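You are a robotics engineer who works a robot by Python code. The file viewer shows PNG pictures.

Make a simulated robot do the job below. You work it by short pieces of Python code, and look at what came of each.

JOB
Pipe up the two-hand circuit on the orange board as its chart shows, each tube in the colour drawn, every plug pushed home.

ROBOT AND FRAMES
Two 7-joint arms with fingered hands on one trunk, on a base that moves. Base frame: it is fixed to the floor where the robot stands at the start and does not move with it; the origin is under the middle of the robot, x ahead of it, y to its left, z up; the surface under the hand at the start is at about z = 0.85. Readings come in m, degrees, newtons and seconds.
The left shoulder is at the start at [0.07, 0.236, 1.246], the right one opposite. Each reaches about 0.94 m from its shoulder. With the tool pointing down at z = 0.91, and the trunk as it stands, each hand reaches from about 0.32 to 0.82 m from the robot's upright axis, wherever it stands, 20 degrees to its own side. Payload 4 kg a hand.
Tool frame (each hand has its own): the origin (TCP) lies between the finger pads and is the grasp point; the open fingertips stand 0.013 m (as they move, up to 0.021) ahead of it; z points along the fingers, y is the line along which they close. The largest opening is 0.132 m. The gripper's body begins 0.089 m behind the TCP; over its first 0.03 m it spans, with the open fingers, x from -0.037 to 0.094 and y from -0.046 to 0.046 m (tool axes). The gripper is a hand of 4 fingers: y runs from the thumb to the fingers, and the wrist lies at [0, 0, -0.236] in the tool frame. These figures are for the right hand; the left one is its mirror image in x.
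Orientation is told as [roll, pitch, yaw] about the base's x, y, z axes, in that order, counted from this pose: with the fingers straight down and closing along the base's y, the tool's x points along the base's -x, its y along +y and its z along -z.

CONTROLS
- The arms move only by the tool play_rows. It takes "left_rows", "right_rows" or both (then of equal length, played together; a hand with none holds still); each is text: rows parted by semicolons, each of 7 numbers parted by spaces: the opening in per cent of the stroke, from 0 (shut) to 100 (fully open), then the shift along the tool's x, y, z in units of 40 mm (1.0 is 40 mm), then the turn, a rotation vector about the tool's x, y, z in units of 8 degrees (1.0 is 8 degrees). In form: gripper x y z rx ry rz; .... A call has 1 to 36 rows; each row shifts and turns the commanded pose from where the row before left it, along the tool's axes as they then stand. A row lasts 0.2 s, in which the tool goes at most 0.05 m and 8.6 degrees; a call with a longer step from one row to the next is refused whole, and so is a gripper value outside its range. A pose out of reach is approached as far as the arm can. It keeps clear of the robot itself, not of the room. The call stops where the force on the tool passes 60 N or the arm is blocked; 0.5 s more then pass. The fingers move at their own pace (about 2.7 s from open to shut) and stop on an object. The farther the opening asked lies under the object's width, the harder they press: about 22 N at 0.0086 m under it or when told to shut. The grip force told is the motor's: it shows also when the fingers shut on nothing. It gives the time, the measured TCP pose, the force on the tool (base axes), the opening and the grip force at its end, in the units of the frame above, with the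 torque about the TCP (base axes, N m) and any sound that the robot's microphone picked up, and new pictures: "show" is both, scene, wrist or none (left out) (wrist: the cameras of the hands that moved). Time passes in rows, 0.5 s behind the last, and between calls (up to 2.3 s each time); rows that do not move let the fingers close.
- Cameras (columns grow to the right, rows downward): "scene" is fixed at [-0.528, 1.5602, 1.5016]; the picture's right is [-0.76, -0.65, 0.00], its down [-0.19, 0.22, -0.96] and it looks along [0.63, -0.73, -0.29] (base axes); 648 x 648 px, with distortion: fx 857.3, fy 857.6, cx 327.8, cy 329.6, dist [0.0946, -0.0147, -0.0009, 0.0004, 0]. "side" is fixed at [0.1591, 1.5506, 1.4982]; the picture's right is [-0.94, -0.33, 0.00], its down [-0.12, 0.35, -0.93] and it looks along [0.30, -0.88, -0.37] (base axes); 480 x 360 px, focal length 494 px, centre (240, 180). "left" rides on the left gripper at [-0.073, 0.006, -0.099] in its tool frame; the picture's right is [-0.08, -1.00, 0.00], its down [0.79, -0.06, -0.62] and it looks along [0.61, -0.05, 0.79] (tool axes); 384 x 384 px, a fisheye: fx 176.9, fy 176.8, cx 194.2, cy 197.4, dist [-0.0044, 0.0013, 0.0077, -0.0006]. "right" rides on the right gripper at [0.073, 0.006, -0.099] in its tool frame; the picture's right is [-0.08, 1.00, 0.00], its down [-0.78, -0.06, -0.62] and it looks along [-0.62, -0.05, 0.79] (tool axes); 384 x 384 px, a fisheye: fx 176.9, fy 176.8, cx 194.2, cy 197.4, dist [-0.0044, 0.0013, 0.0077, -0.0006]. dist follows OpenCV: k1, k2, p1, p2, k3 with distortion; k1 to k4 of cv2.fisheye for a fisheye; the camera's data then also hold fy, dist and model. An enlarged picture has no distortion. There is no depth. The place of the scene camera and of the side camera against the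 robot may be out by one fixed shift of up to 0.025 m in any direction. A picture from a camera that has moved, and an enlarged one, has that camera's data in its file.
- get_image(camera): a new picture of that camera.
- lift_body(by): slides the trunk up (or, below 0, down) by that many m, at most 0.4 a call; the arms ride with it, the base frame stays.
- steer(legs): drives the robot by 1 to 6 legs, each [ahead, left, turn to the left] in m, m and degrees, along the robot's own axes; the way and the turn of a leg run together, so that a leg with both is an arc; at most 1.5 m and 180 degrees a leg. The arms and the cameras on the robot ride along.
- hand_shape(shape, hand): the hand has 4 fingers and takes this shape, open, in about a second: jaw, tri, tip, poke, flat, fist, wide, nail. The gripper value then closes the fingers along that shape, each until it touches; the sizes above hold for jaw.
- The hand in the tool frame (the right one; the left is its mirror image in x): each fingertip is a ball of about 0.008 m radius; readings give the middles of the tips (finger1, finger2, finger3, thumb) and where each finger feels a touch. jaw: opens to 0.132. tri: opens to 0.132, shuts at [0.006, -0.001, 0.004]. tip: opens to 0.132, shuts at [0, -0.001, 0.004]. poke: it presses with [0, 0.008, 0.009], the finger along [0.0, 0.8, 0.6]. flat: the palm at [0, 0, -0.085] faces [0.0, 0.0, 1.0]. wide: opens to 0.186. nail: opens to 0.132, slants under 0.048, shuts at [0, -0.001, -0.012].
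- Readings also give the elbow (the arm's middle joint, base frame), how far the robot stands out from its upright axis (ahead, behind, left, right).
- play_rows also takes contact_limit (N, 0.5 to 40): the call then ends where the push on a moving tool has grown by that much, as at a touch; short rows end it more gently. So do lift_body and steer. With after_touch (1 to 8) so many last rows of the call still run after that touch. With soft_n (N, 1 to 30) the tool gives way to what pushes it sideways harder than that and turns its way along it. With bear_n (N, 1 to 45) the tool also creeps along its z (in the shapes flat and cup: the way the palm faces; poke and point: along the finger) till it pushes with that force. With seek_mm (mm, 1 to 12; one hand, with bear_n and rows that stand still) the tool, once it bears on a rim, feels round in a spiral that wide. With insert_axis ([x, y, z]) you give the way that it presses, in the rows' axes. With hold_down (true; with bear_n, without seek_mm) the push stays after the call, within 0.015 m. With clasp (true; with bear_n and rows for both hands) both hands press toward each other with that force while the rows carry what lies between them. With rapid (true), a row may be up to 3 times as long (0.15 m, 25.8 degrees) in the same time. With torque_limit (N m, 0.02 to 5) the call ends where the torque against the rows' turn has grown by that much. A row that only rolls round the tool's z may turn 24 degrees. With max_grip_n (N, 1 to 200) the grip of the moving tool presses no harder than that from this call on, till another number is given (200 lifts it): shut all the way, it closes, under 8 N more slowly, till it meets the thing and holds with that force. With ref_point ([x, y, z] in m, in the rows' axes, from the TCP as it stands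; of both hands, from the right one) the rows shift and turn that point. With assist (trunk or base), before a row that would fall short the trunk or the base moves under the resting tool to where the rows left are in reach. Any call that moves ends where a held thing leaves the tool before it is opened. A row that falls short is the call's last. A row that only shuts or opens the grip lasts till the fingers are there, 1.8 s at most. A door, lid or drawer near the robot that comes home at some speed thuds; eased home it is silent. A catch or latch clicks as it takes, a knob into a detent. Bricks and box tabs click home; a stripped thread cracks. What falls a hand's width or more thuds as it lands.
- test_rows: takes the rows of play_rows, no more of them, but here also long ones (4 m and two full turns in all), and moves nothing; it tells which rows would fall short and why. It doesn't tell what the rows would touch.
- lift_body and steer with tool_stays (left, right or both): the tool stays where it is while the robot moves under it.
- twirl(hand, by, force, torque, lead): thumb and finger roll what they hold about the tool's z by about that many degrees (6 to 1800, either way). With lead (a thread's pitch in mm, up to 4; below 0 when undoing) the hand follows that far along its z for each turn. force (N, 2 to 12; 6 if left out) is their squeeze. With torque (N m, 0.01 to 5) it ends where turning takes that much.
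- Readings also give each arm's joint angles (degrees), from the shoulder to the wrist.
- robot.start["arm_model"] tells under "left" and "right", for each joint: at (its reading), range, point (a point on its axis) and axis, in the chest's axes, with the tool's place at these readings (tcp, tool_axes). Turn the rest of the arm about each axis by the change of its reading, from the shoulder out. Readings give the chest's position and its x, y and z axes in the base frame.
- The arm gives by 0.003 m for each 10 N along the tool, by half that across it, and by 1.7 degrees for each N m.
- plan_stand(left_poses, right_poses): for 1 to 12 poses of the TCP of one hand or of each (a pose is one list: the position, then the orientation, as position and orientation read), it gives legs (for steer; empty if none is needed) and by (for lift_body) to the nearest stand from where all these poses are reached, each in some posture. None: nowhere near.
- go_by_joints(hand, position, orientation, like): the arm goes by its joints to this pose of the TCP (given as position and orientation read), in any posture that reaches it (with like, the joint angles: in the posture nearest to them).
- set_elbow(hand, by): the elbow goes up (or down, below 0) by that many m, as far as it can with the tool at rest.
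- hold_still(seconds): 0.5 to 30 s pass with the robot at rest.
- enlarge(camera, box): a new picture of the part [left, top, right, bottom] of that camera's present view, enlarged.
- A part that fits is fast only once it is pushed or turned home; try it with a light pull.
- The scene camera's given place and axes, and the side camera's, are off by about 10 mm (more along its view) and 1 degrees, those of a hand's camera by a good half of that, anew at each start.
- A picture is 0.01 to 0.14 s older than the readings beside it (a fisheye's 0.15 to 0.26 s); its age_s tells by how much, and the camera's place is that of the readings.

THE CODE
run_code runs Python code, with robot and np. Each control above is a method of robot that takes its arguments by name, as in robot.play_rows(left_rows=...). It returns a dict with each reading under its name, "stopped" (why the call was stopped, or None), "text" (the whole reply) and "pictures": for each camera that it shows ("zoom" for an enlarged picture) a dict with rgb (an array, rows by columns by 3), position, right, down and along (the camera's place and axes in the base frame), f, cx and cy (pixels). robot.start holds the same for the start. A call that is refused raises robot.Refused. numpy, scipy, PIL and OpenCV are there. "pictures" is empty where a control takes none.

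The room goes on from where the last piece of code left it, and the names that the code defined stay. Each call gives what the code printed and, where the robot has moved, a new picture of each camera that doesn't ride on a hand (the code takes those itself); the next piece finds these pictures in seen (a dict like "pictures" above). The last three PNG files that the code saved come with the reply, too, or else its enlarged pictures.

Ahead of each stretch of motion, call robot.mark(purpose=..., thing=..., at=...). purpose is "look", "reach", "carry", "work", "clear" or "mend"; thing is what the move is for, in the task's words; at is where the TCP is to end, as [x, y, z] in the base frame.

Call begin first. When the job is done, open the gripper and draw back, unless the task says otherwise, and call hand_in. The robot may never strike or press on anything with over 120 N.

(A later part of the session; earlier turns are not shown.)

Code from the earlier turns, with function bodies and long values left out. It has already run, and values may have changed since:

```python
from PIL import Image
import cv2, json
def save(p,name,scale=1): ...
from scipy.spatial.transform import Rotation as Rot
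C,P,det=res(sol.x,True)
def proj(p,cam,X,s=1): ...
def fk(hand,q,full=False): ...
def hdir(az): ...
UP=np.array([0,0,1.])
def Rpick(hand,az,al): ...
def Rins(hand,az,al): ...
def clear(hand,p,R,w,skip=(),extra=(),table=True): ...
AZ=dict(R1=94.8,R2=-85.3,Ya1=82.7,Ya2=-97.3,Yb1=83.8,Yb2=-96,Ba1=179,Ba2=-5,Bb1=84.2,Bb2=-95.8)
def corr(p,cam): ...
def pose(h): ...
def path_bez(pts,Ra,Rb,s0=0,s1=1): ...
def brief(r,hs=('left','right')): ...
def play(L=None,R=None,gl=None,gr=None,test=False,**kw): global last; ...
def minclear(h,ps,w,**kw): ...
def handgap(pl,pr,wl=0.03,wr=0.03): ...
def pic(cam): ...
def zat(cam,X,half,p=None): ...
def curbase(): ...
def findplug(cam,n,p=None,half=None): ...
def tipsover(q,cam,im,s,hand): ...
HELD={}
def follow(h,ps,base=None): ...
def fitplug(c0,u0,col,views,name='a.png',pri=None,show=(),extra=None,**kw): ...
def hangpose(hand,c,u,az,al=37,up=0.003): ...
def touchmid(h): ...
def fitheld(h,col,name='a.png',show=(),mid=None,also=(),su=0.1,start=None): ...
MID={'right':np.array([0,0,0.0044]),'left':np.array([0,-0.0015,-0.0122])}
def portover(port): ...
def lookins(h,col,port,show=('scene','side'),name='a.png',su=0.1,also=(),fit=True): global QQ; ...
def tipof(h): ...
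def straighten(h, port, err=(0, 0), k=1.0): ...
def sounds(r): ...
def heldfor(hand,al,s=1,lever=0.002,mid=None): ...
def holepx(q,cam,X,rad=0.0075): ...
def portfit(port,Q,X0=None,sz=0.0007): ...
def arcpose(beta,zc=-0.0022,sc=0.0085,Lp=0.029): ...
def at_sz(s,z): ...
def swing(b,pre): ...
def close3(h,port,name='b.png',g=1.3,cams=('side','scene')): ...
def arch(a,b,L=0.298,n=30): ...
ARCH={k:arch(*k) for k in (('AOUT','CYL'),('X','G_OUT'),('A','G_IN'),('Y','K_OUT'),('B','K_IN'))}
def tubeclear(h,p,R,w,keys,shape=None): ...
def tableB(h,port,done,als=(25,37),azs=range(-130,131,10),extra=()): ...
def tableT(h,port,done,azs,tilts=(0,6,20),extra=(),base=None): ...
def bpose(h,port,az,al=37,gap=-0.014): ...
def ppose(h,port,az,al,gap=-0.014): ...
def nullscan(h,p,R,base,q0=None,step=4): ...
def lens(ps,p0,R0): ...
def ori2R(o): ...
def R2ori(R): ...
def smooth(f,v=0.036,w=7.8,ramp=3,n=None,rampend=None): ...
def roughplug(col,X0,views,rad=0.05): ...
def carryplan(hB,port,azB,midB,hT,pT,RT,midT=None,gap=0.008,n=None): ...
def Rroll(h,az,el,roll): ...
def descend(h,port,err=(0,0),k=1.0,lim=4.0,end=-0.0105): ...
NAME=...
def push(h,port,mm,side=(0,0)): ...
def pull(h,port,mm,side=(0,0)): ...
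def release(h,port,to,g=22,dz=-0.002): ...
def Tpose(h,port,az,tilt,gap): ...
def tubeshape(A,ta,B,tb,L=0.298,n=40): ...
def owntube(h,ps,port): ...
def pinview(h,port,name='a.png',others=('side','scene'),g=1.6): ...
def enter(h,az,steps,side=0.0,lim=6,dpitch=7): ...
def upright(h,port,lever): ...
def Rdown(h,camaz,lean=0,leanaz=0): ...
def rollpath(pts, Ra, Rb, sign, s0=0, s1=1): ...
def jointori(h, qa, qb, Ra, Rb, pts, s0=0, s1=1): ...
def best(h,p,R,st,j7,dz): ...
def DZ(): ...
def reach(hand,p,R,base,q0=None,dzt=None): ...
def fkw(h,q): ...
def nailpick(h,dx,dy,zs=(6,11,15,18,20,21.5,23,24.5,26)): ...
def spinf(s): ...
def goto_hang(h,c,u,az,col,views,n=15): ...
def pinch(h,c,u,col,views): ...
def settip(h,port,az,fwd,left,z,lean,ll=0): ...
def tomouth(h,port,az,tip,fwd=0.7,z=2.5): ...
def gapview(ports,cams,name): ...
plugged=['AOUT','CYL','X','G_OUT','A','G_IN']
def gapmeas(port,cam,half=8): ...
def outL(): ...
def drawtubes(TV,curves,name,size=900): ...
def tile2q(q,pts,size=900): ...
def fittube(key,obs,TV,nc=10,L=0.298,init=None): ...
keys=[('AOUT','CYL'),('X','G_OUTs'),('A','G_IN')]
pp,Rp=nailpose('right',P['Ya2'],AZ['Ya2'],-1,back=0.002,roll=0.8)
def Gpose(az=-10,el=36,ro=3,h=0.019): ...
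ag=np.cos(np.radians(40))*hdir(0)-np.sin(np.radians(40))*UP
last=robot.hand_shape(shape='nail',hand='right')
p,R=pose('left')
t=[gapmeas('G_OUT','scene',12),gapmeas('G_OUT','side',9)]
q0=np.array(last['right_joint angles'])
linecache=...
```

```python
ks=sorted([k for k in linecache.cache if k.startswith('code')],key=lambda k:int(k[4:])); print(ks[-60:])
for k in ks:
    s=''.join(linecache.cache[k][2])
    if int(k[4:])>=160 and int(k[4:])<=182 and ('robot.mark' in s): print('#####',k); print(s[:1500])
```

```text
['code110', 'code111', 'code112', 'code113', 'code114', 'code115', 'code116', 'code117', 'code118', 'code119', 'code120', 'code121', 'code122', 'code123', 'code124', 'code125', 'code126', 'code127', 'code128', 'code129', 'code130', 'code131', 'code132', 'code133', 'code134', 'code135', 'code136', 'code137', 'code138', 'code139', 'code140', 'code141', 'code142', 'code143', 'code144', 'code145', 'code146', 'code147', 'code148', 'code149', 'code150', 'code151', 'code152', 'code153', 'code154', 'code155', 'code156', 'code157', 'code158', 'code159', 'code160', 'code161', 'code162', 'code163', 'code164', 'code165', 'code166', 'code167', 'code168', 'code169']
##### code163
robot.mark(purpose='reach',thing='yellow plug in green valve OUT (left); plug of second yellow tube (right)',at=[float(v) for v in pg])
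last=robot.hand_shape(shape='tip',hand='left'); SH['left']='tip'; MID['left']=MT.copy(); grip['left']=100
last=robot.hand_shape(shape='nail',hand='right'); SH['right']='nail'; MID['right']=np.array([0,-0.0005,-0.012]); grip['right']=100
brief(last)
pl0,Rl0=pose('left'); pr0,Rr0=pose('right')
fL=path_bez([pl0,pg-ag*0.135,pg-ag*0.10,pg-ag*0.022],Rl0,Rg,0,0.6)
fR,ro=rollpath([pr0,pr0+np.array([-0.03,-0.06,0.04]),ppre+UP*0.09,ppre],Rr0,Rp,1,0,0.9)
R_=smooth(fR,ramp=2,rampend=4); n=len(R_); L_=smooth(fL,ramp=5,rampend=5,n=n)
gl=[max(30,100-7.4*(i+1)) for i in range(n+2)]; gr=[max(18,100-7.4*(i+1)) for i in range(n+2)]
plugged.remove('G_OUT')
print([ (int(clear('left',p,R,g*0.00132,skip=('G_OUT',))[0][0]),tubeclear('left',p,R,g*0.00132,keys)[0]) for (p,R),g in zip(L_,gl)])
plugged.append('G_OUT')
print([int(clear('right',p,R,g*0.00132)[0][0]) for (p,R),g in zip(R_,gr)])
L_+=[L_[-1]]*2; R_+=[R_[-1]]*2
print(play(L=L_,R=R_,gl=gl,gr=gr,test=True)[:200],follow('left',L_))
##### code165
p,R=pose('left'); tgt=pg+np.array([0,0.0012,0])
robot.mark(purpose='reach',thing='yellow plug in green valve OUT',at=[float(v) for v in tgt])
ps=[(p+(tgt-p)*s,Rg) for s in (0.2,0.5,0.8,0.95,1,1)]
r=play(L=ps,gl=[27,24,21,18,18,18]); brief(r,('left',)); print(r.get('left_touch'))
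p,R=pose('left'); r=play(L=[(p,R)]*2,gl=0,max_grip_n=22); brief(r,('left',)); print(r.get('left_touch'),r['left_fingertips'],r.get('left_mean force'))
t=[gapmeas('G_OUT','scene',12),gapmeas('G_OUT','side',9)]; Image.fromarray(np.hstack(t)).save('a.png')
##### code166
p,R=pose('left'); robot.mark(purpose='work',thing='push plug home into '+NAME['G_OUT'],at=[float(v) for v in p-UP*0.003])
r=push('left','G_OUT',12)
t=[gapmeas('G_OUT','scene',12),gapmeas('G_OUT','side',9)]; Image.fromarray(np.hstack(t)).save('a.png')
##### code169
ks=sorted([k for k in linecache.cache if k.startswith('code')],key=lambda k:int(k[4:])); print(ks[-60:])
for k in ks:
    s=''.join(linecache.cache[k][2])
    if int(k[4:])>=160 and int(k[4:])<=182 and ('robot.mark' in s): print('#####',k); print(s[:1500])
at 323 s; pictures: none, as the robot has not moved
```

```python
for x,y in ((0.52,0.20),(0.56,0.20),(0.56,0.26),(0.60,0.26)):
    o=[]
    for az in (82,95):
        for el in (30,40,50):
            pT=np.array([x,y,1.165]); RT=Rpick('right',az,el)
            m,q=reach('right',pT,RT,curbase(),q0=q0)
            o.append('az%d el%d m%d j7=%d'%(az,el,m,q[6]))
    print(x,y,o)
for pT,az,el in (((0.68,0.08,1.0),80,25),((0.68,0.08,1.0),60,20),((0.68,0.08,1.0),45,10),((0.70,0.10,1.05),75,35),((0.66,0.12,1.10),80,35)):
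    m,q=reach('right',np.array(pT),Rpick('right',az,el),curbase(),q0=q0); print(pT,az,el,m,q.round(0),nullscan('right',np.array(pT),Rpick('right',az,el),curbase()))
```

```text
0.52 0.2 ['az82 el30 m9 j7=151', 'az82 el40 m7 j7=159', 'az82 el50 m2 j7=169', 'az95 el30 m18 j7=143', 'az95 el40 m15 j7=149', 'az95 el50 m13 j7=157']
0.56 0.2 ['az82 el30 m16 j7=150', 'az82 el40 m14 j7=157', 'az82 el50 m5 j7=166', 'az95 el30 m26 j7=142', 'az95 el40 m23 j7=147', 'az95 el50 m18 j7=153']
0.56 0.26 ['az82 el30 m16 j7=154', 'az82 el40 m9 j7=162', 'az82 el50 m-4 j7=171', 'az95 el30 m25 j7=146', 'az95 el40 m19 j7=152', 'az95 el50 m12 j7=159']
0.6 0.26 ['az82 el30 m19 j7=152', 'az82 el40 m12 j7=159', 'az82 el50 m4 j7=167', 'az95 el30 m28 j7=143', 'az95 el40 m23 j7=148', 'az95 el50 m17 j7=154']
(0.68, 0.08, 1.0) 80 25 47.01702984351673 [ 54.  48. -81.  77. -37.  41. 121.] j7=123(m2,ez1.06) j7=129(m19,ez1.11) j7=138(m39,ez1.17) j7=145(m44,ez1.21) j7=154(m27,ez1.26) j7=164(m4,ez1.30)
(0.68, 0.08, 1.0) 60 20 36.683461932376645 [ 40.  56. -76.  93. -12.  25. 135.] j7=133(m4,ez0.97) j7=140(m29,ez1.04) j7=149(m30,ez1.13) j7=154(m29,ez1.18) j7=159(m29,ez1.22) j7=166(m3,ez1.28)
(0.68, 0.08, 1.0) 45 10 33.074677044703634 [ 29.  56. -77.  96.  14.  19. 139.] j7=126(m4,ez0.91) j7=134(m23,ez0.96) j7=145(m22,ez1.08) j7=151(m22,ez1.14) j7=155(m22,ez1.19) j7=161(m3,ez1.25)
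(0.7, 0.1, 1.05) 75 35 39.19284416406819 [ 59.  50. -77.  91. -42.  23. 133.] j7=140(m3,ez1.11) j7=146(m21,ez1.17) j7=152(m35,ez1.22) j7=158(m39,ez1.27) j7=165(m23,ez1.31) j7=173(m2,ez1.37)
(0.66, 0.12, 1.1) 80 35 34.588246793369905 [ 64.  54. -78. 102. -44.  23. 137.] j7=148(m3,ez1.14) j7=152(m19,ez1.19) j7=157(m33,ez1.24) j7=162(m32,ez1.29) j7=168(m23,ez1.34) j7=175(m2,ez1.39)
at 323 s; pictures: none, as the robot has not moved
```

```python
Hc=np.array([0.585,0.315,0.90]); RwL=Rins('left',-25,37); pwL=np.array([0.515,0.43,0.965])
print(reach('left',pwL,RwL,curbase(),q0=last['left_joint angles']))
def outL():
    pl0,Rl0=pose('left'); return smooth(path_bez([pl0,pl0-ag*0.07,pl0-ag*0.13,np.array([0.60,0.49,1.01]),pwL],Rl0,RwL,0.3,1),ramp=4,rampend=3)
ps=outL(); plugged.remove('G_OUT')
print(len(ps),follow('left',ps),[(int(clear('left',*x,0.036,skip=('G_OUT',))[0][0]),tubeclear('left',*x,0.036,keys)[0]) for x in ps],min(handgap(x,pose('right')) for x in ps)); plugged.append('G_OUT')
tx=play(L=ps,test=True); print(tx[:200]); assert tx.startswith('every')
p,R=pose('left'); robot.mark(purpose='clear',thing='plug in '+NAME['G_OUT'],at=[float(v) for v in pwL])
r=play(L=[(p,R)]*2,gl=[0,27]); brief(r,('left',)); assert r['left_width']>0.025
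ps=outL(); r=play(L=ps+[ps[-1]]); brief(r,('left',)); print(sounds(r))
gapview(['G_OUT','G_IN','X','A'],['scene','side'],'a.png')
```

```text
(np.float64(3.6421842215894173), array([ 10.491 ,  69.1355, -89.3631, 140.3578,  43.152 , -52.8992, -53.4309]))
13 ([43, 40, 36, 30, 23, 17, 12, 8, 5, 3, 3, 3, 3], array([ -6.,  68., -70., 140.,  37., -52., -55.])) [(20, 17), (28, 26), (19, 22), (13, 10), (28, 24), (53, 53), (80, 82), (107, 112), (121, 141), (116, 169), (108, 193), (102, 205), (100, 207)] (220, 'idle', 'cam')
every row is in reach
left fingertips at the last pose, as now bent (base frame): [[0.46, 0.361, 0.945], [0.511, 0.419, 0.955], [0.497, 0.35, 0.97], [0.52, 0.442, 0.956]]
stopped: None t 324.7 {}
left ('position', [0.7983, 0.496, 0.9096]) ('orientation', [-4.0, 53.8, 164.9]) ('force', [0.1, -0.2, -1.0]) ('width', 0.0372) ('finger_force', 0.1) ('joint angles', [40.8, 60.3, -95.4, 99.8, 23.0, -37.9, -14.8])
stopped: None t 327.6 {}
left ('position', [0.5143, 0.4317, 0.9659]) ('orientation', [-0.3, 36.9, 154.5]) ('force', [-0.4, -0.2, -0.4]) ('width', 0.0372) ('finger_force', 0.1) ('joint angles', [25.3, 69.6, -107.6, 141.8, 50.7, -52.9, -54.6])
[]
at 328 s; pictures: scene, side, a.png
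```

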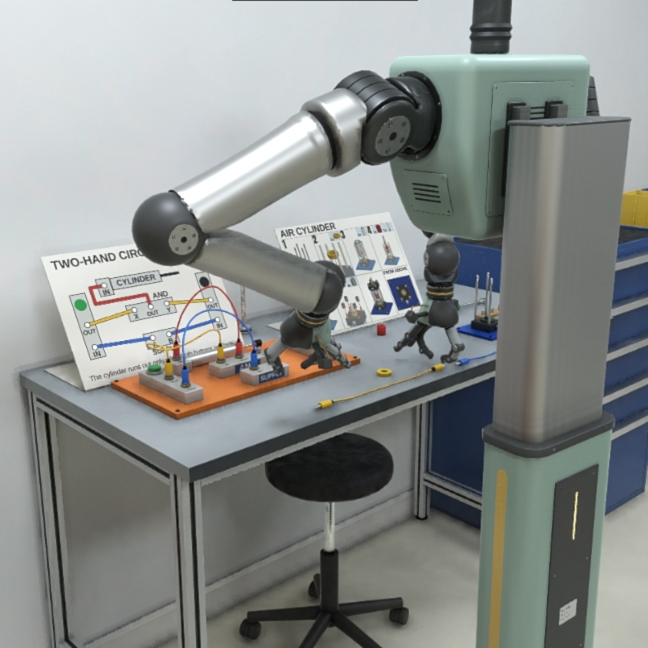

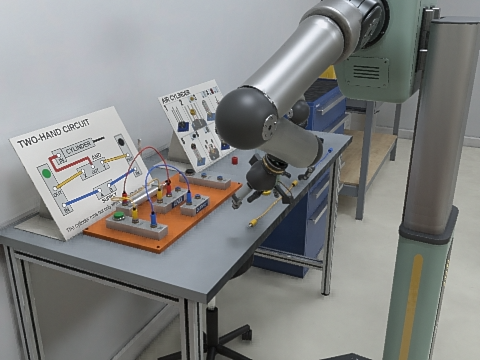

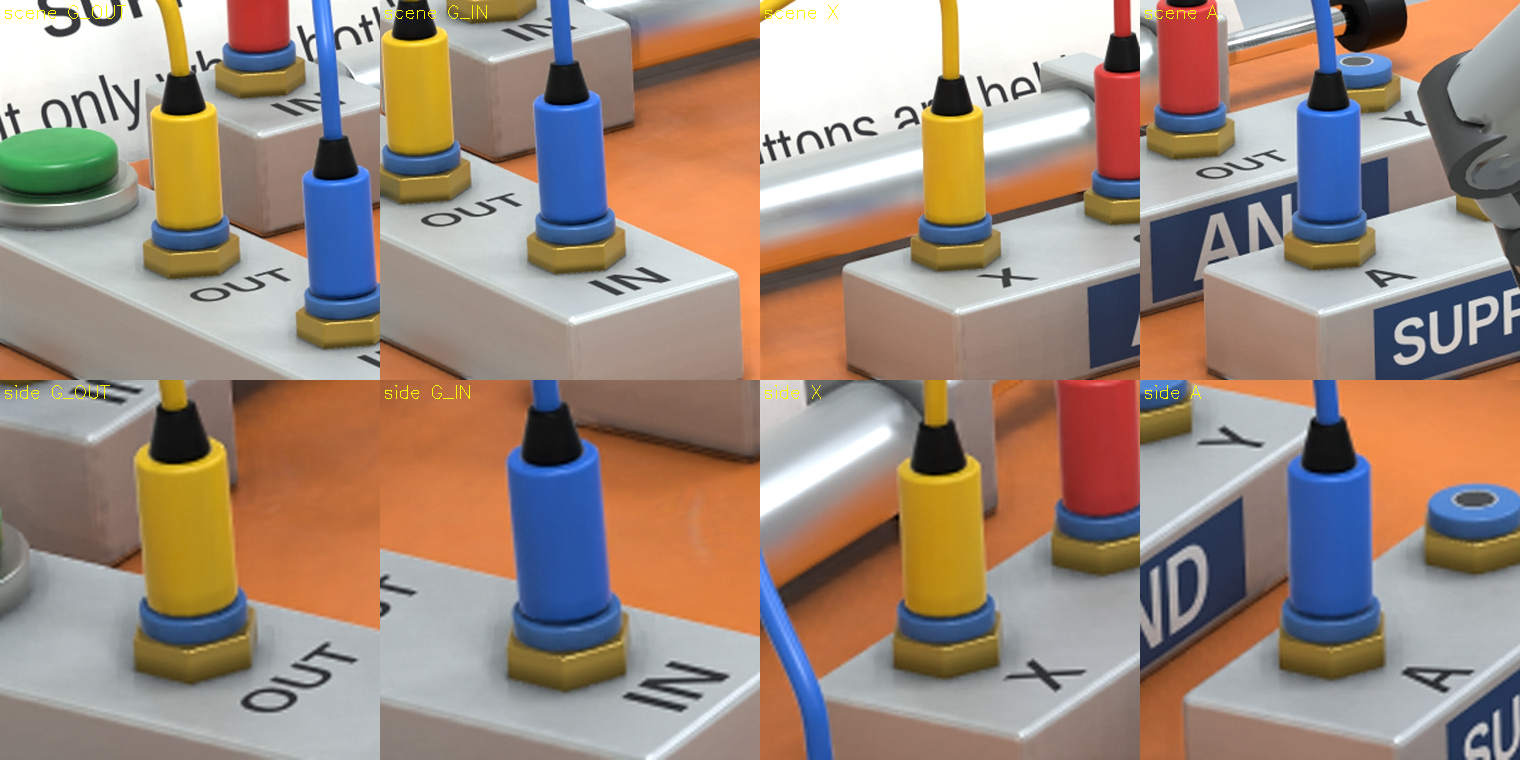

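```python
o=findplug('right','Ya2'); p,R=pose('right'); print(o[0],o[1],'in tool',(R.T@(o[0]-p)*1000).round(1))
q=zat('right',p+R@MID['right']-UP*0.012,45); im=cv2.resize(q['rgb'],None,fx=2.5,fy=2.5,interpolation=cv2.INTER_CUBIC); im=np.clip(im*1.5,0,255).astype(np.uint8); tipsover(q,'right',im,2.5,'right')
for X in (o[0],p+R@MID['right'],p+R@np.array([0,-0.0005,0.013])):
    u=(proj(q,'right',X)+.5)*2.5; cv2.drawMarker(im,(int(u[0]),int(u[1])),(255,0,0),0,14,1)
Image.fromarray(im).save('a.png')
```

```text
[ 0.4765 -0.0032  0.8577] -97.65237797146754 in tool [-2.2  0.3 13.6]
at 328 s; pictures: a.png
```

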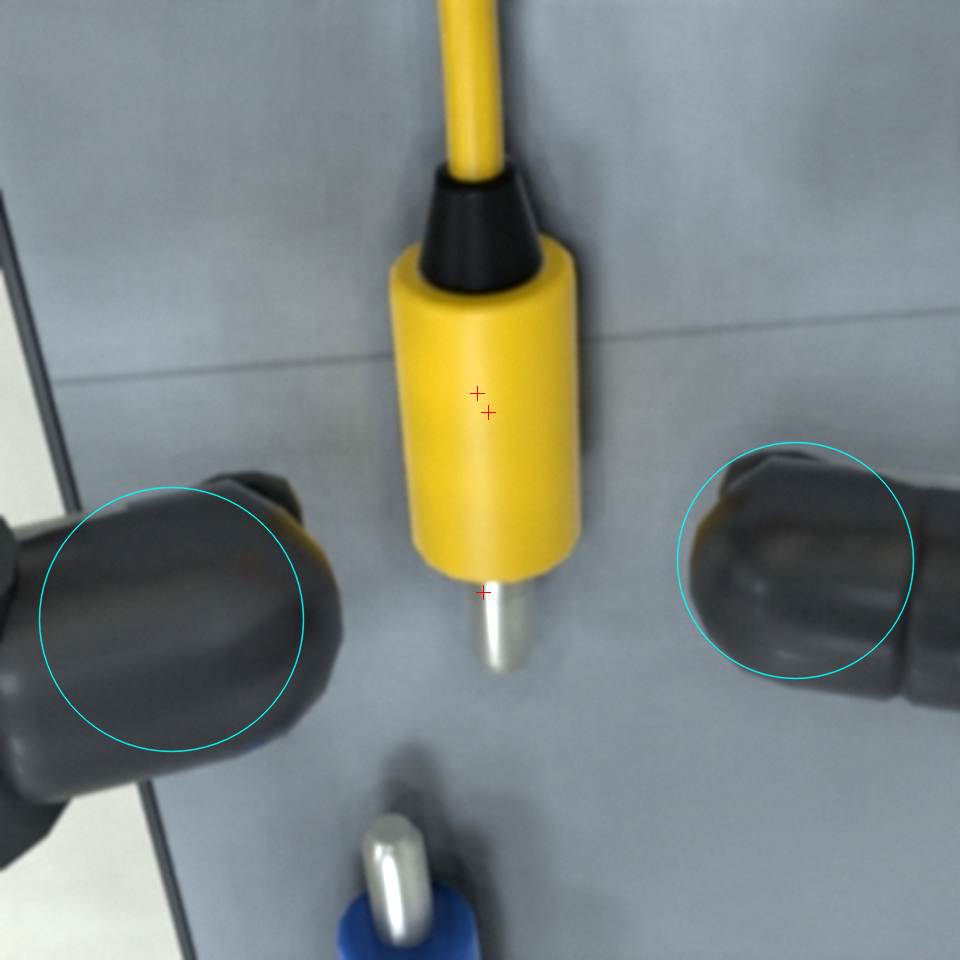

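```python
robot.mark(purpose='reach',thing='plug of the second yellow tube',at=[float(v) for v in pp])
nailpick('right',0.0,-0.0005)
p,R=pose('right'); save(zat('right',p+R@MID['right'],40),'b.png',2)
robot.mark(purpose='carry',thing='second yellow tube',at=[0.58,0.255,1.165])
r=play(R=[(p+UP*z/1000,R) for z in (6,14,22,22,22)]); brief(r,('right',)); print(r.get('right_touch'))
HELD['right']=heldfor('right',91,s=-1,lever=0.0025); c,u,Q=fitheld('right','Y',su=0.08,show=('scene','side'))
```

```text
stopped: stopped in row 9 (right hand): the force on the tool changed by as much as was asked; the commanded pose now lies on the row's line, as far along as the tool got t 330.3 {}
right ('position', [0.4769, -0.0005, 0.8479]) ('orientation', [0.6, 0.0, -97.2]) ('force', [-0.5, 0.1, 1.7]) ('width', 0.0238) ('finger_force', 0.0) ('joint angles', [70.3, 45.1, -119.7, 111.1, -51.8, -28.3, 147.2])
[None, None, None, [-0.0002, -0.0215, -0.0029]]
[ 0.4767 -0.0005  0.8469] [0.0, 0.0, 2.6] [None, [0.0021, 0.0161, -0.0028], None, [0.0, -0.0208, -0.0033]]
stopped: None t 332.2 {}
right ('position', [0.4772, -0.0012, 0.8464]) ('orientation', [0.6, 0.1, -97.2]) ('force', [0.1, -0.5, 4.4]) ('width', 0.0115) ('finger_force', 4.8) ('joint angles', [70.2, 45.1, -119.7, 111.0, -51.6, -28.3, 147.0])
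[[0.0236, 0.0991, -0.0026], [0.0009, 0.0047, -0.0119], None, [-0.0006, -0.0122, -0.0086]] [[0.0228, 0.0987, -0.0087], [0.0, 0.0122, -0.0114], [-0.0231, 0.0995, -0.0101], [-0.0004, -0.0169, -0.0124]]
stopped: None t 334.3 {}
right ('position', [0.4779, -0.001, 0.8666]) ('orientation', [1.0, -0.1, -97.3]) ('force', [-0.3, -1.3, 0.6]) ('width', 0.0096) ('finger_force', 4.9) ('joint angles', [72.1, 46.3, -118.5, 114.2, -54.8, -28.3, 149.6])
[None, [0.0007, 0.0055, -0.0113], None, [-0.0003, -0.0087, -0.0105]]
plug [ 0.4774 -0.0018  0.8786] az -97.3 el 2.6 [69, array([-0.031])] med 0.05
held right [ -0.8  -0.2 -12. ] [-0.999  0.001 -0.043] alpha 92.5 skew 0.1
at 334 s; pictures: scene, side, b.png, a.png
```

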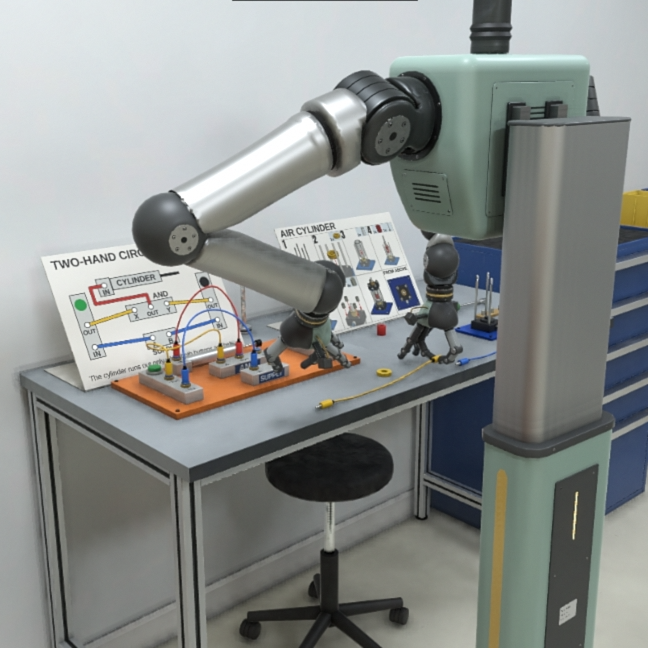

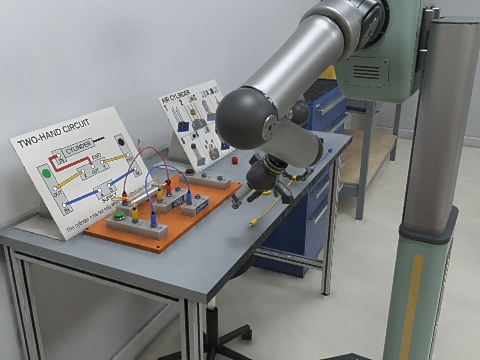

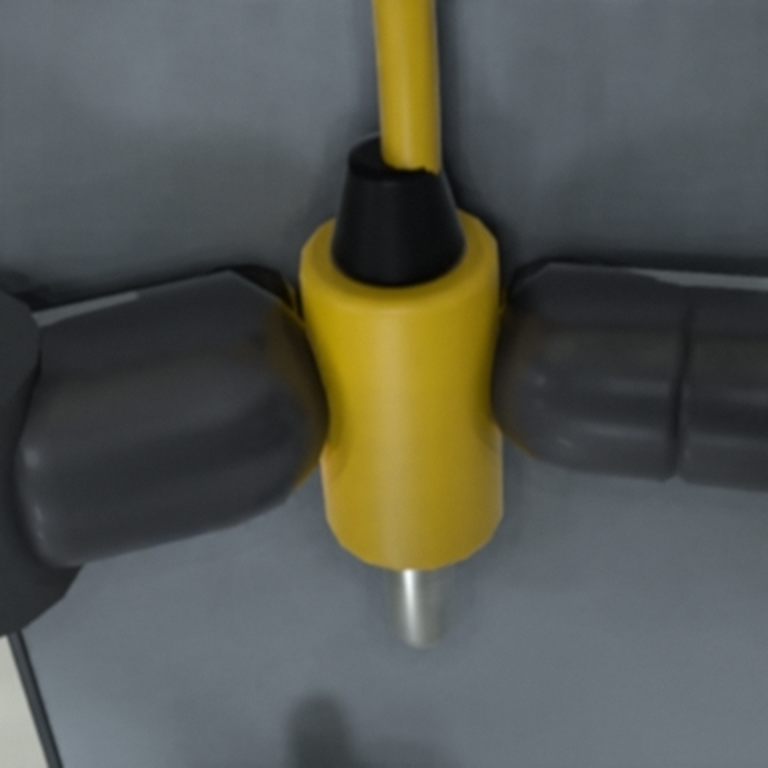

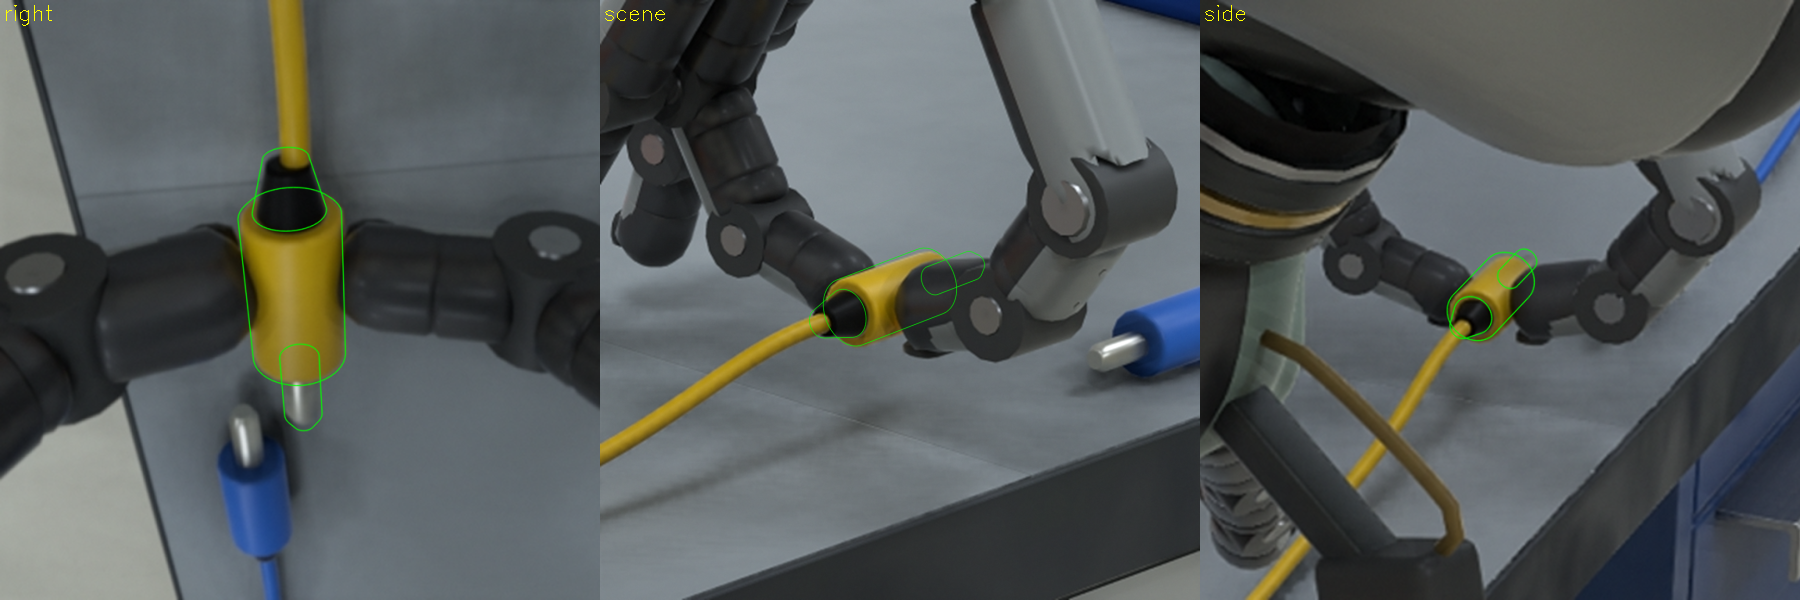

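```python
pr0,Rr0=pose('right'); RT=Rpick('right',88,42); p1=np.array([0.578,0.255,1.10])
PA=smooth(path_bez([pr0,pr0+[0.004,0.02,0.09],np.array([0.54,0.14,1.08]),p1],Rr0,RT,0.03,0.8),v=0.028,ramp=3,rampend=2)
PA+=[(p1+np.array([0.0008,0.0004,0.0072])*k,RT) for k in range(1,10)]; PA+=[PA[-1]]*2
ct,ut=HELD['right']; print(len(PA),[int(1000*np.linalg.norm(p+R@(ct-ut*0.021)-(P['Ya1']-hdir(AZ['Ya1'])*0.021))) for p,R in PA])
print(follow('right',PA),min(handgap(pose('left'),x) for x in PA),minclear('right',PA,0.012)); tx=play(R=PA,test=True); print(tx[:200]); assert tx.startswith('every')
r=play(R=PA,max_grip_n=12); brief(r); print(sounds(r),r.get('right_touch'))
save(pic('left'),'a.png',2.5); save(zat('side',np.array([0.585,0.31,1.0]),80),'b.png',2)
```

```text
27 [295, 292, 288, 282, 277, 274, 272, 270, 270, 270, 271, 272, 273, 275, 276, 276, 283, 290, 297, 304, 311, 318, 325, 332, 339, 339, 339]
([17, 14, 14, 16, 18, 21, 21, 21, 22, 23, 24, 24, 25, 26, 25, 25, 24, 23, 22, 21, 20, 19, 18, 17, 16, 16, 16], array([ 65.,  40., -67., 119., -60.,   6., 156.])) (147, 'idle', 'tip') (np.float64(24.0), 'table', 'idle', 0)
every row is in reach
right fingertips at the last pose, as now bent (base frame): [[0.672, 0.271, 1.182], [0.597, 0.25, 1.173], [0.667, 0.241, 1.147], [0.57, 0.25, 1.174]]
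stopped: None t 340.1 {}
left ('position', [0.5148, 0.4322, 0.9661]) ('orientation', [-0.3, 36.9, 154.6]) ('force', [0.6, 0.0, -0.1]) ('width', 0.0372) ('finger_force', 0.0) ('joint angles', [25.2, 69.7, -107.5, 142.2, 51.2, -53.1, -55.0])
right ('position', [0.5862, 0.2587, 1.165]) ('orientation', [-0.6, 47.9, -92.6]) ('force', [0.3, -0.2, 0.0]) ('width', 0.0078) ('finger_force', 12.2) ('joint angles', [86.3, 42.9, -94.0, 121.4, -40.5, 10.7, 162.5])
[] [None, [0.0003, 0.0048, -0.0111], None, [0.0004, -0.0098, -0.0113]]
at 342 s; pictures: scene, side, a.png, b.png
```

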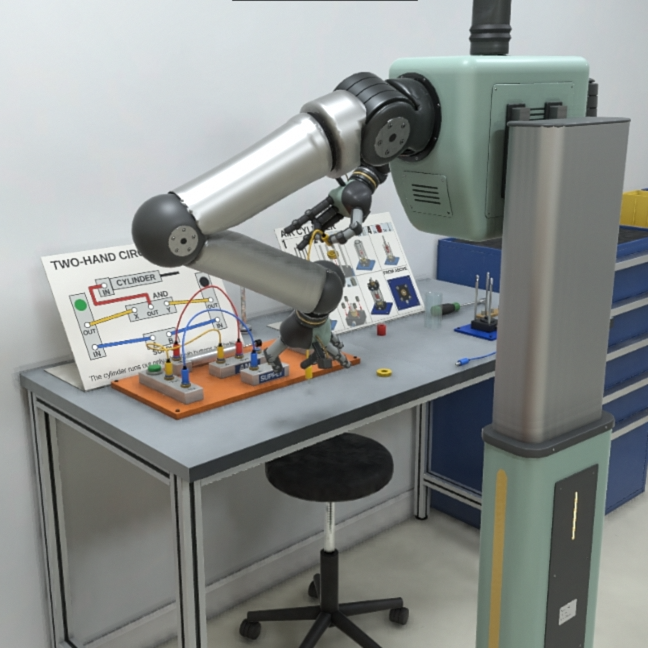

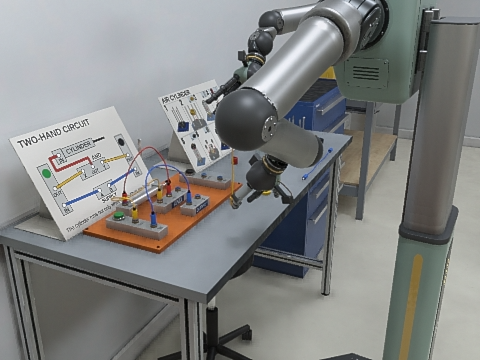

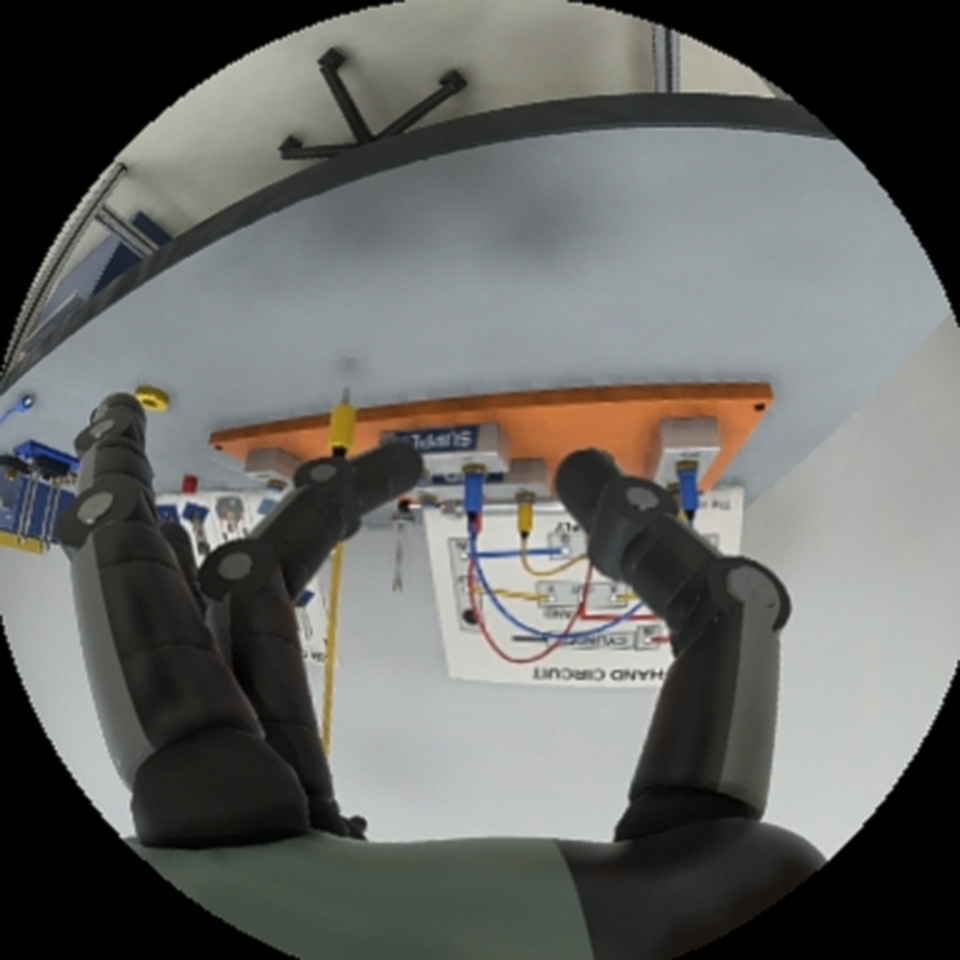

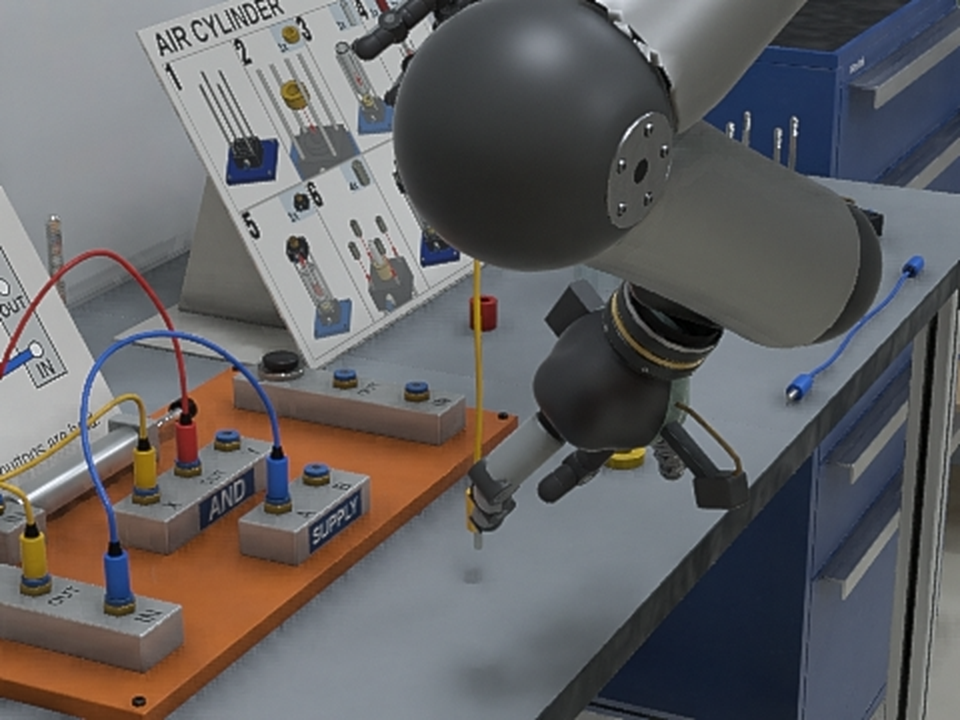

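```python
robot.mark(purpose='reach',thing='hanging plug of the second yellow tube',at=[0.585,0.315,0.90])
cs=[roughplug('Y',np.array([0.588,0.32,0.90]),('left','scene'),rad=0.04) for i in range(3)]; print(cs)
last=robot.hold_still(seconds=4)
cs=[roughplug('Y',np.array([0.588,0.32,0.90]),('left','scene'),rad=0.04) for i in range(4)]; print(cs)
c,u,Q=fitplug(cs[-1],-UP,'Y',['left','scene'],show=('side',))
HELD['right']=heldfor('right',92,s=-1,lever=0.001); fitheld('right','Y',name='b.png',su=0.1,show=('scene',));
```

```text
['left', 'scene'] [ 0.1  0.1  0.1  0.1  0.2 -0.3 -0.1]
['left', 'scene'] [ 0.   0.   0.   0.   0.  -0.1 -0. ]
['left', 'scene'] [ 0.   0.   0.   0.   0.  -0.1 -0. ]
[array([0.6034, 0.2934, 0.8916]), array([0.5926, 0.3053, 0.8972]), array([0.5924, 0.3056, 0.8974])]
['left', 'scene'] [ 0.  -0.   0.  -0.   0.  -0.1 -0. ]
['left', 'scene'] [ 0.   0.   0.   0.   0.  -0.1 -0. ]
['left', 'scene'] [ 0.  -0.   0.  -0.   0.  -0.1 -0. ]
['left', 'scene'] [ 0.   0.   0.   0.   0.  -0.1 -0. ]
[array([0.5919, 0.3061, 0.8976]), array([0.5919, 0.3061, 0.8976]), array([0.5919, 0.3061, 0.8977]), array([0.592 , 0.306 , 0.8976])]
plug [0.5937 0.3045 0.8989] az -98.7 el -87.8 [78, 68, array([0.066, 0.015])] med 0.07
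plug [0.584  0.2491 1.1728] az -92.5 el -43.9 [62, array([-0.039])] med 0.06
held right [ -0.7  -2.4 -12. ] [-0.998  0.    -0.071] alpha 94.0 skew 0.0
at 348 s; pictures: scene, side, a.png, b.png
```

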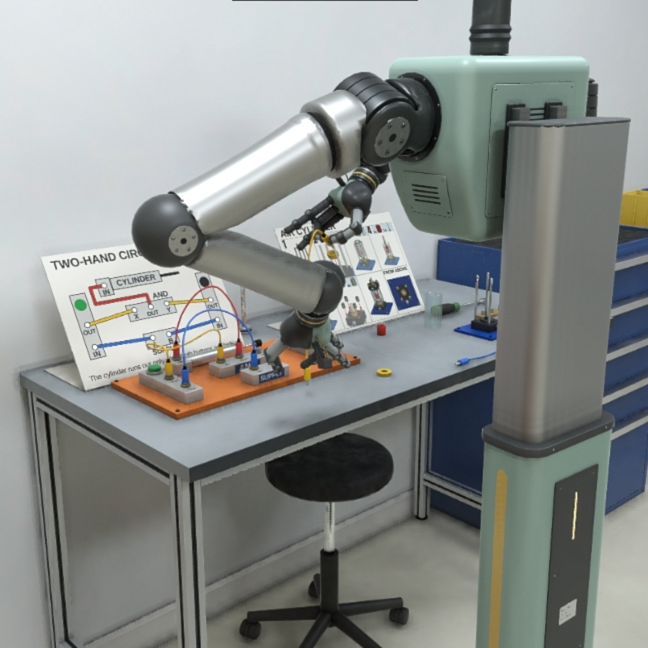

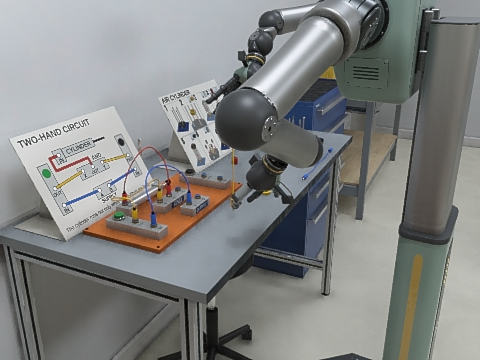

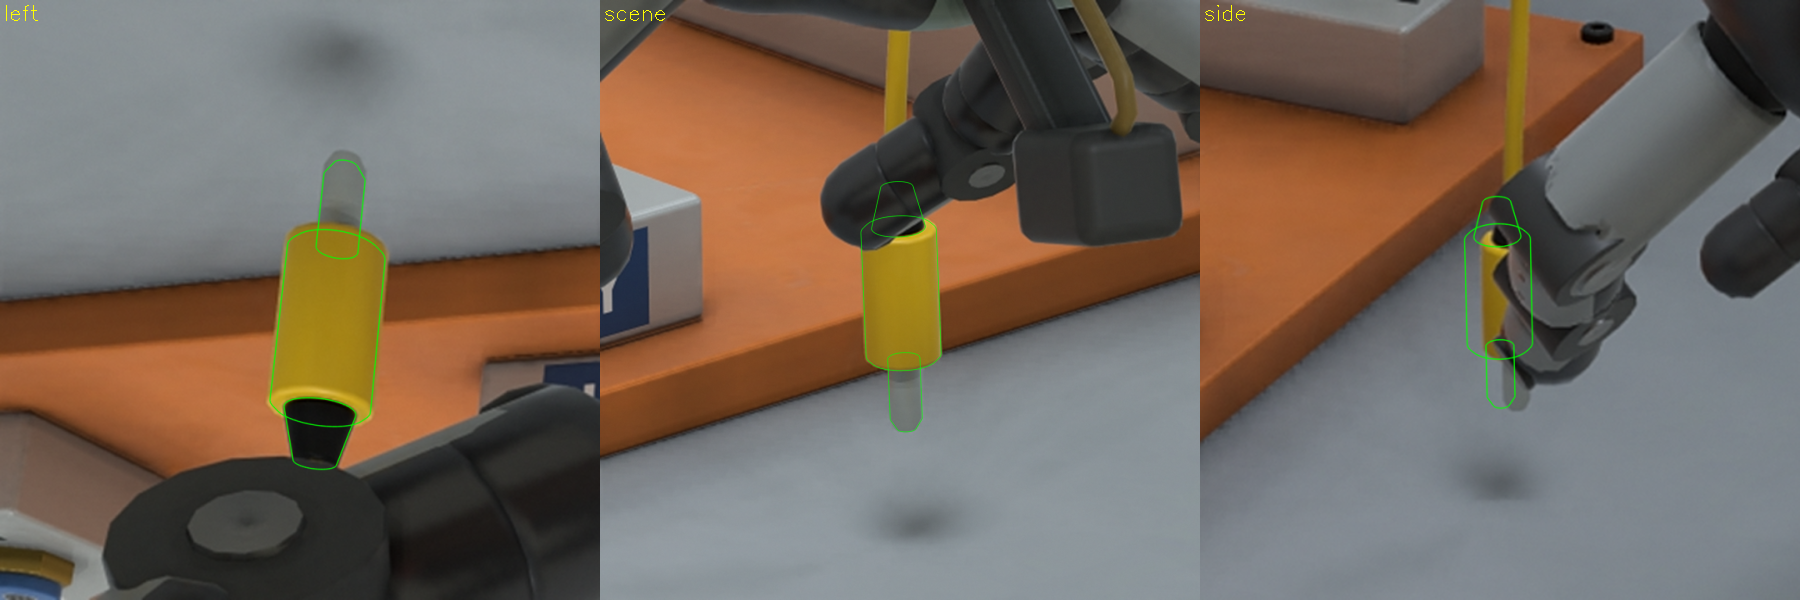

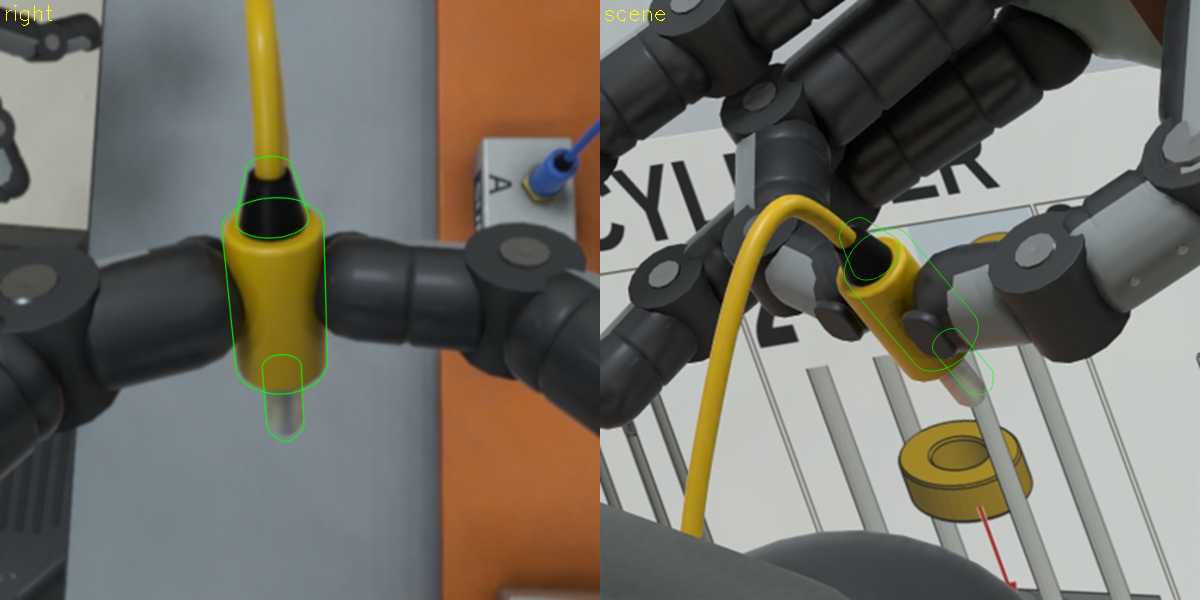

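```python
ray=c-corr(Q[0][1],'left')[0]; ray/=np.linalg.norm(ray); c1=c-ray*0.0055; print(c1,ray)
c,u=goto_hang('left',c1,np.array([0,-0.02,-1.0])/np.linalg.norm([0,-0.02,-1.0]),-15,'Y',['left','scene'],n=12)
```

```text
[0.59  0.308 0.901] [ 0.6787 -0.6326 -0.373 ]
every row is in reach
left fingertips at the last pose, as n (np.float64(45.0), 'table', 'idle', 10)
stopped: None t 351.1 {}
left ('position', [0.5863, 0.3078, 0.9065]) ('orientation', [1.2, 37.2, 165.6]) ('force', [0.2, -0.2, 0.0]) ('width', 0.0294) ('finger_force', 0.0) ('joint angles', [21.9, 39.5, -91.2, 119.6, 51.2, -69.0, -52.8])
plug [0.5877 0.3105 0.9022] az -90.6 el -87.3 [78, 78, array([0.024, 0.013])] med 0.05
in tool [-2.1 -3.   3.8] along 0.8 across -2.0 side -2.2
at 351 s; pictures: scene, side, a.png
```

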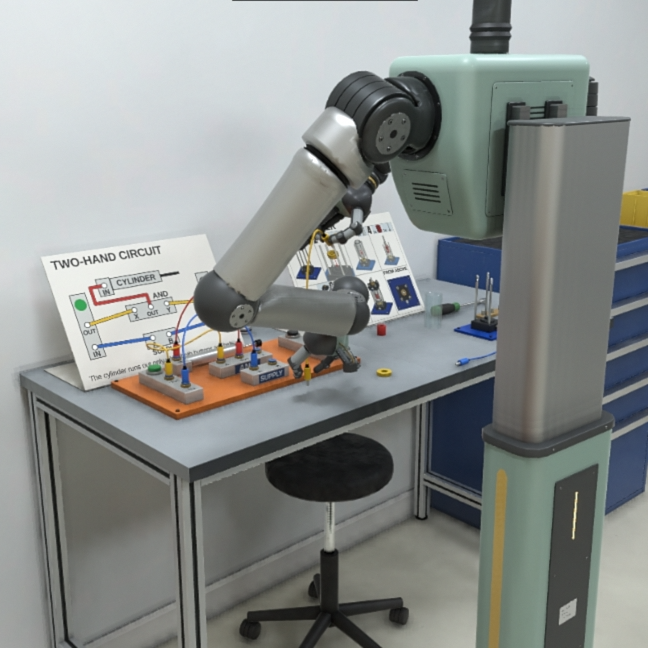

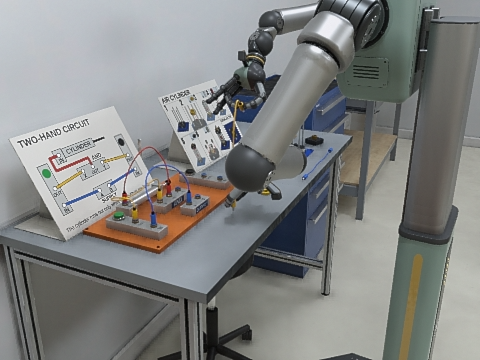

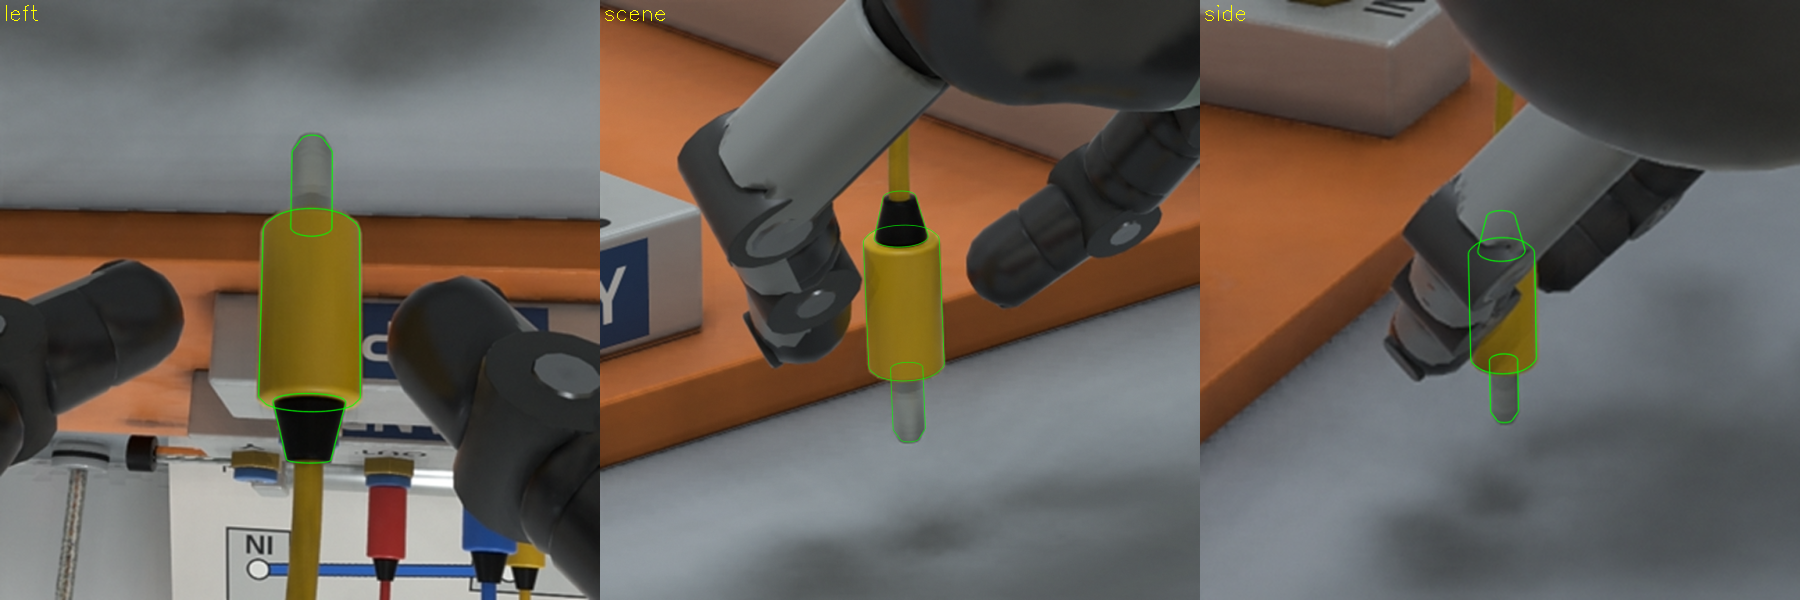

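```python
pb,Rb_=hangpose('left',c,u,-15,al=37,up=0.003); p,R=pose('left'); print((pb-p)*1000)
r=play(L=[(p+(pb-p)*0.7,R),(pb,R)],gl=[22,17])
c,u=pinch('left',c,u,'Y',['left','scene']); print(last['left_elbow'],last['left_joint angles'])
def armclear(h,qs,keys):
    b=curbase(); Rb=Rot.from_euler('z',b[2],degrees=True).as_matrix(); c0=np.array([b[0],b[1],1.245+DZ()]); best=(1,)
    for i,q in enumerate(qs):
        pp_,RR,pts,axs=fk(h,np.array(q,float),True); W=c0+pts@Rb.T; X=W[3]+(W[5]-W[3])*np.linspace(0,1,12)[:,None]
        for k in keys:
            d=np.linalg.norm(X[:,None]-ARCH[k][None],axis=2).min()-0.06
            if d<best[0]: best=(round(d,3),k,i)
    return best
CL,CR=carryplan('left','Y',18,[(0.62,0.30,0.965),(0.72,0.255,0.975)],'right',(0.735,0.135,1.11),Rpick('right',78,32),[(0.66,0.20,1.19)])
print(play(L=CL,R=CR,test=True)[:300])
```

```text
[-1.3823  2.6706  2.1061]
stopped: None t 353.5 {}
left ('position', [0.5852, 0.3095, 0.9104]) ('orientation', [1.3, 37.3, 165.8]) ('force', [-0.6, 0.4, 0.3]) ('width', 0.0116) ('finger_force', 6.8) ('joint angles', [22.2, 39.9, -91.8, 120.4, 52.5, -69.2, -53.6])
[None, [-0.001, 0.0058, 0.0038], None, [-0.0007, -0.0083, 0.0033]]
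plug [0.585  0.3119 0.9032] az -48.3 el -87.9 [71, 64, array([0.039, 0.009])] med 0.05
(array([-0.005 , -0.0024,  0.0052]), array([-0.5813,  0.0022,  0.8137]))
[0.4203, 0.6794, 1.1609] [22.2, 39.9, -91.8, 120.4, 52.5, -69.2, -53.6]
12 cone gap [265, 258, 249, 239, 231, 223, 217, 212, 211, 213, 217, 219]
clear B (np.float64(20.6), 'plugAOUT', 'act', 11) T (np.float64(107.7), 'chart2c', 'idle', 11) tubes (22, 'AOUT4', 'act') (187, 'AOUT19', 'idle')
hands (32, 'wrist', 'act') ([24, 23, 24, 26, 29, 27, 25, 24, 24, 26, 28, 28], array([ 32.,  12., -62.,  83.,  25., -86., -30.])) ([14, 16, 19, 22, 24, 25, 25, 26, 26, 26, 26, 26], array([ 58.,  41., -62.,  85., -57.,  22., 130.]))
every row is in reach
left fingertips at the last pose, as now bent (base frame): [[0.801, 0.161, 0.931], [0.799, 0.243, 0.938], [0.837, 0.173, 0.957], [0.789, 0.268, 0.94]]
right fingertips at the last pose, as now bent (base frame): [[0.823, 0.131, 1.13], [0.745, 0.125, 1.116], [0.811, 0.112, 1.089], [0.718, 0.129, 1.117]]
every row is in reach
left fingertips at the last pose, as now bent (base frame): [[0.801, 0.161, 0.931], [0.799, 0.243, 0.938], [0.837, 0.173, 0.957], [0.789, 0.268, 0.94]]
right fingertips at the last pose, as now bent (base frame): [[0.823, 0.131, 1.13], [0.745, 0.125, 1.116], [0.811, 0.112, 1.08
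at 353 s; pictures: scene, side, a.png
```

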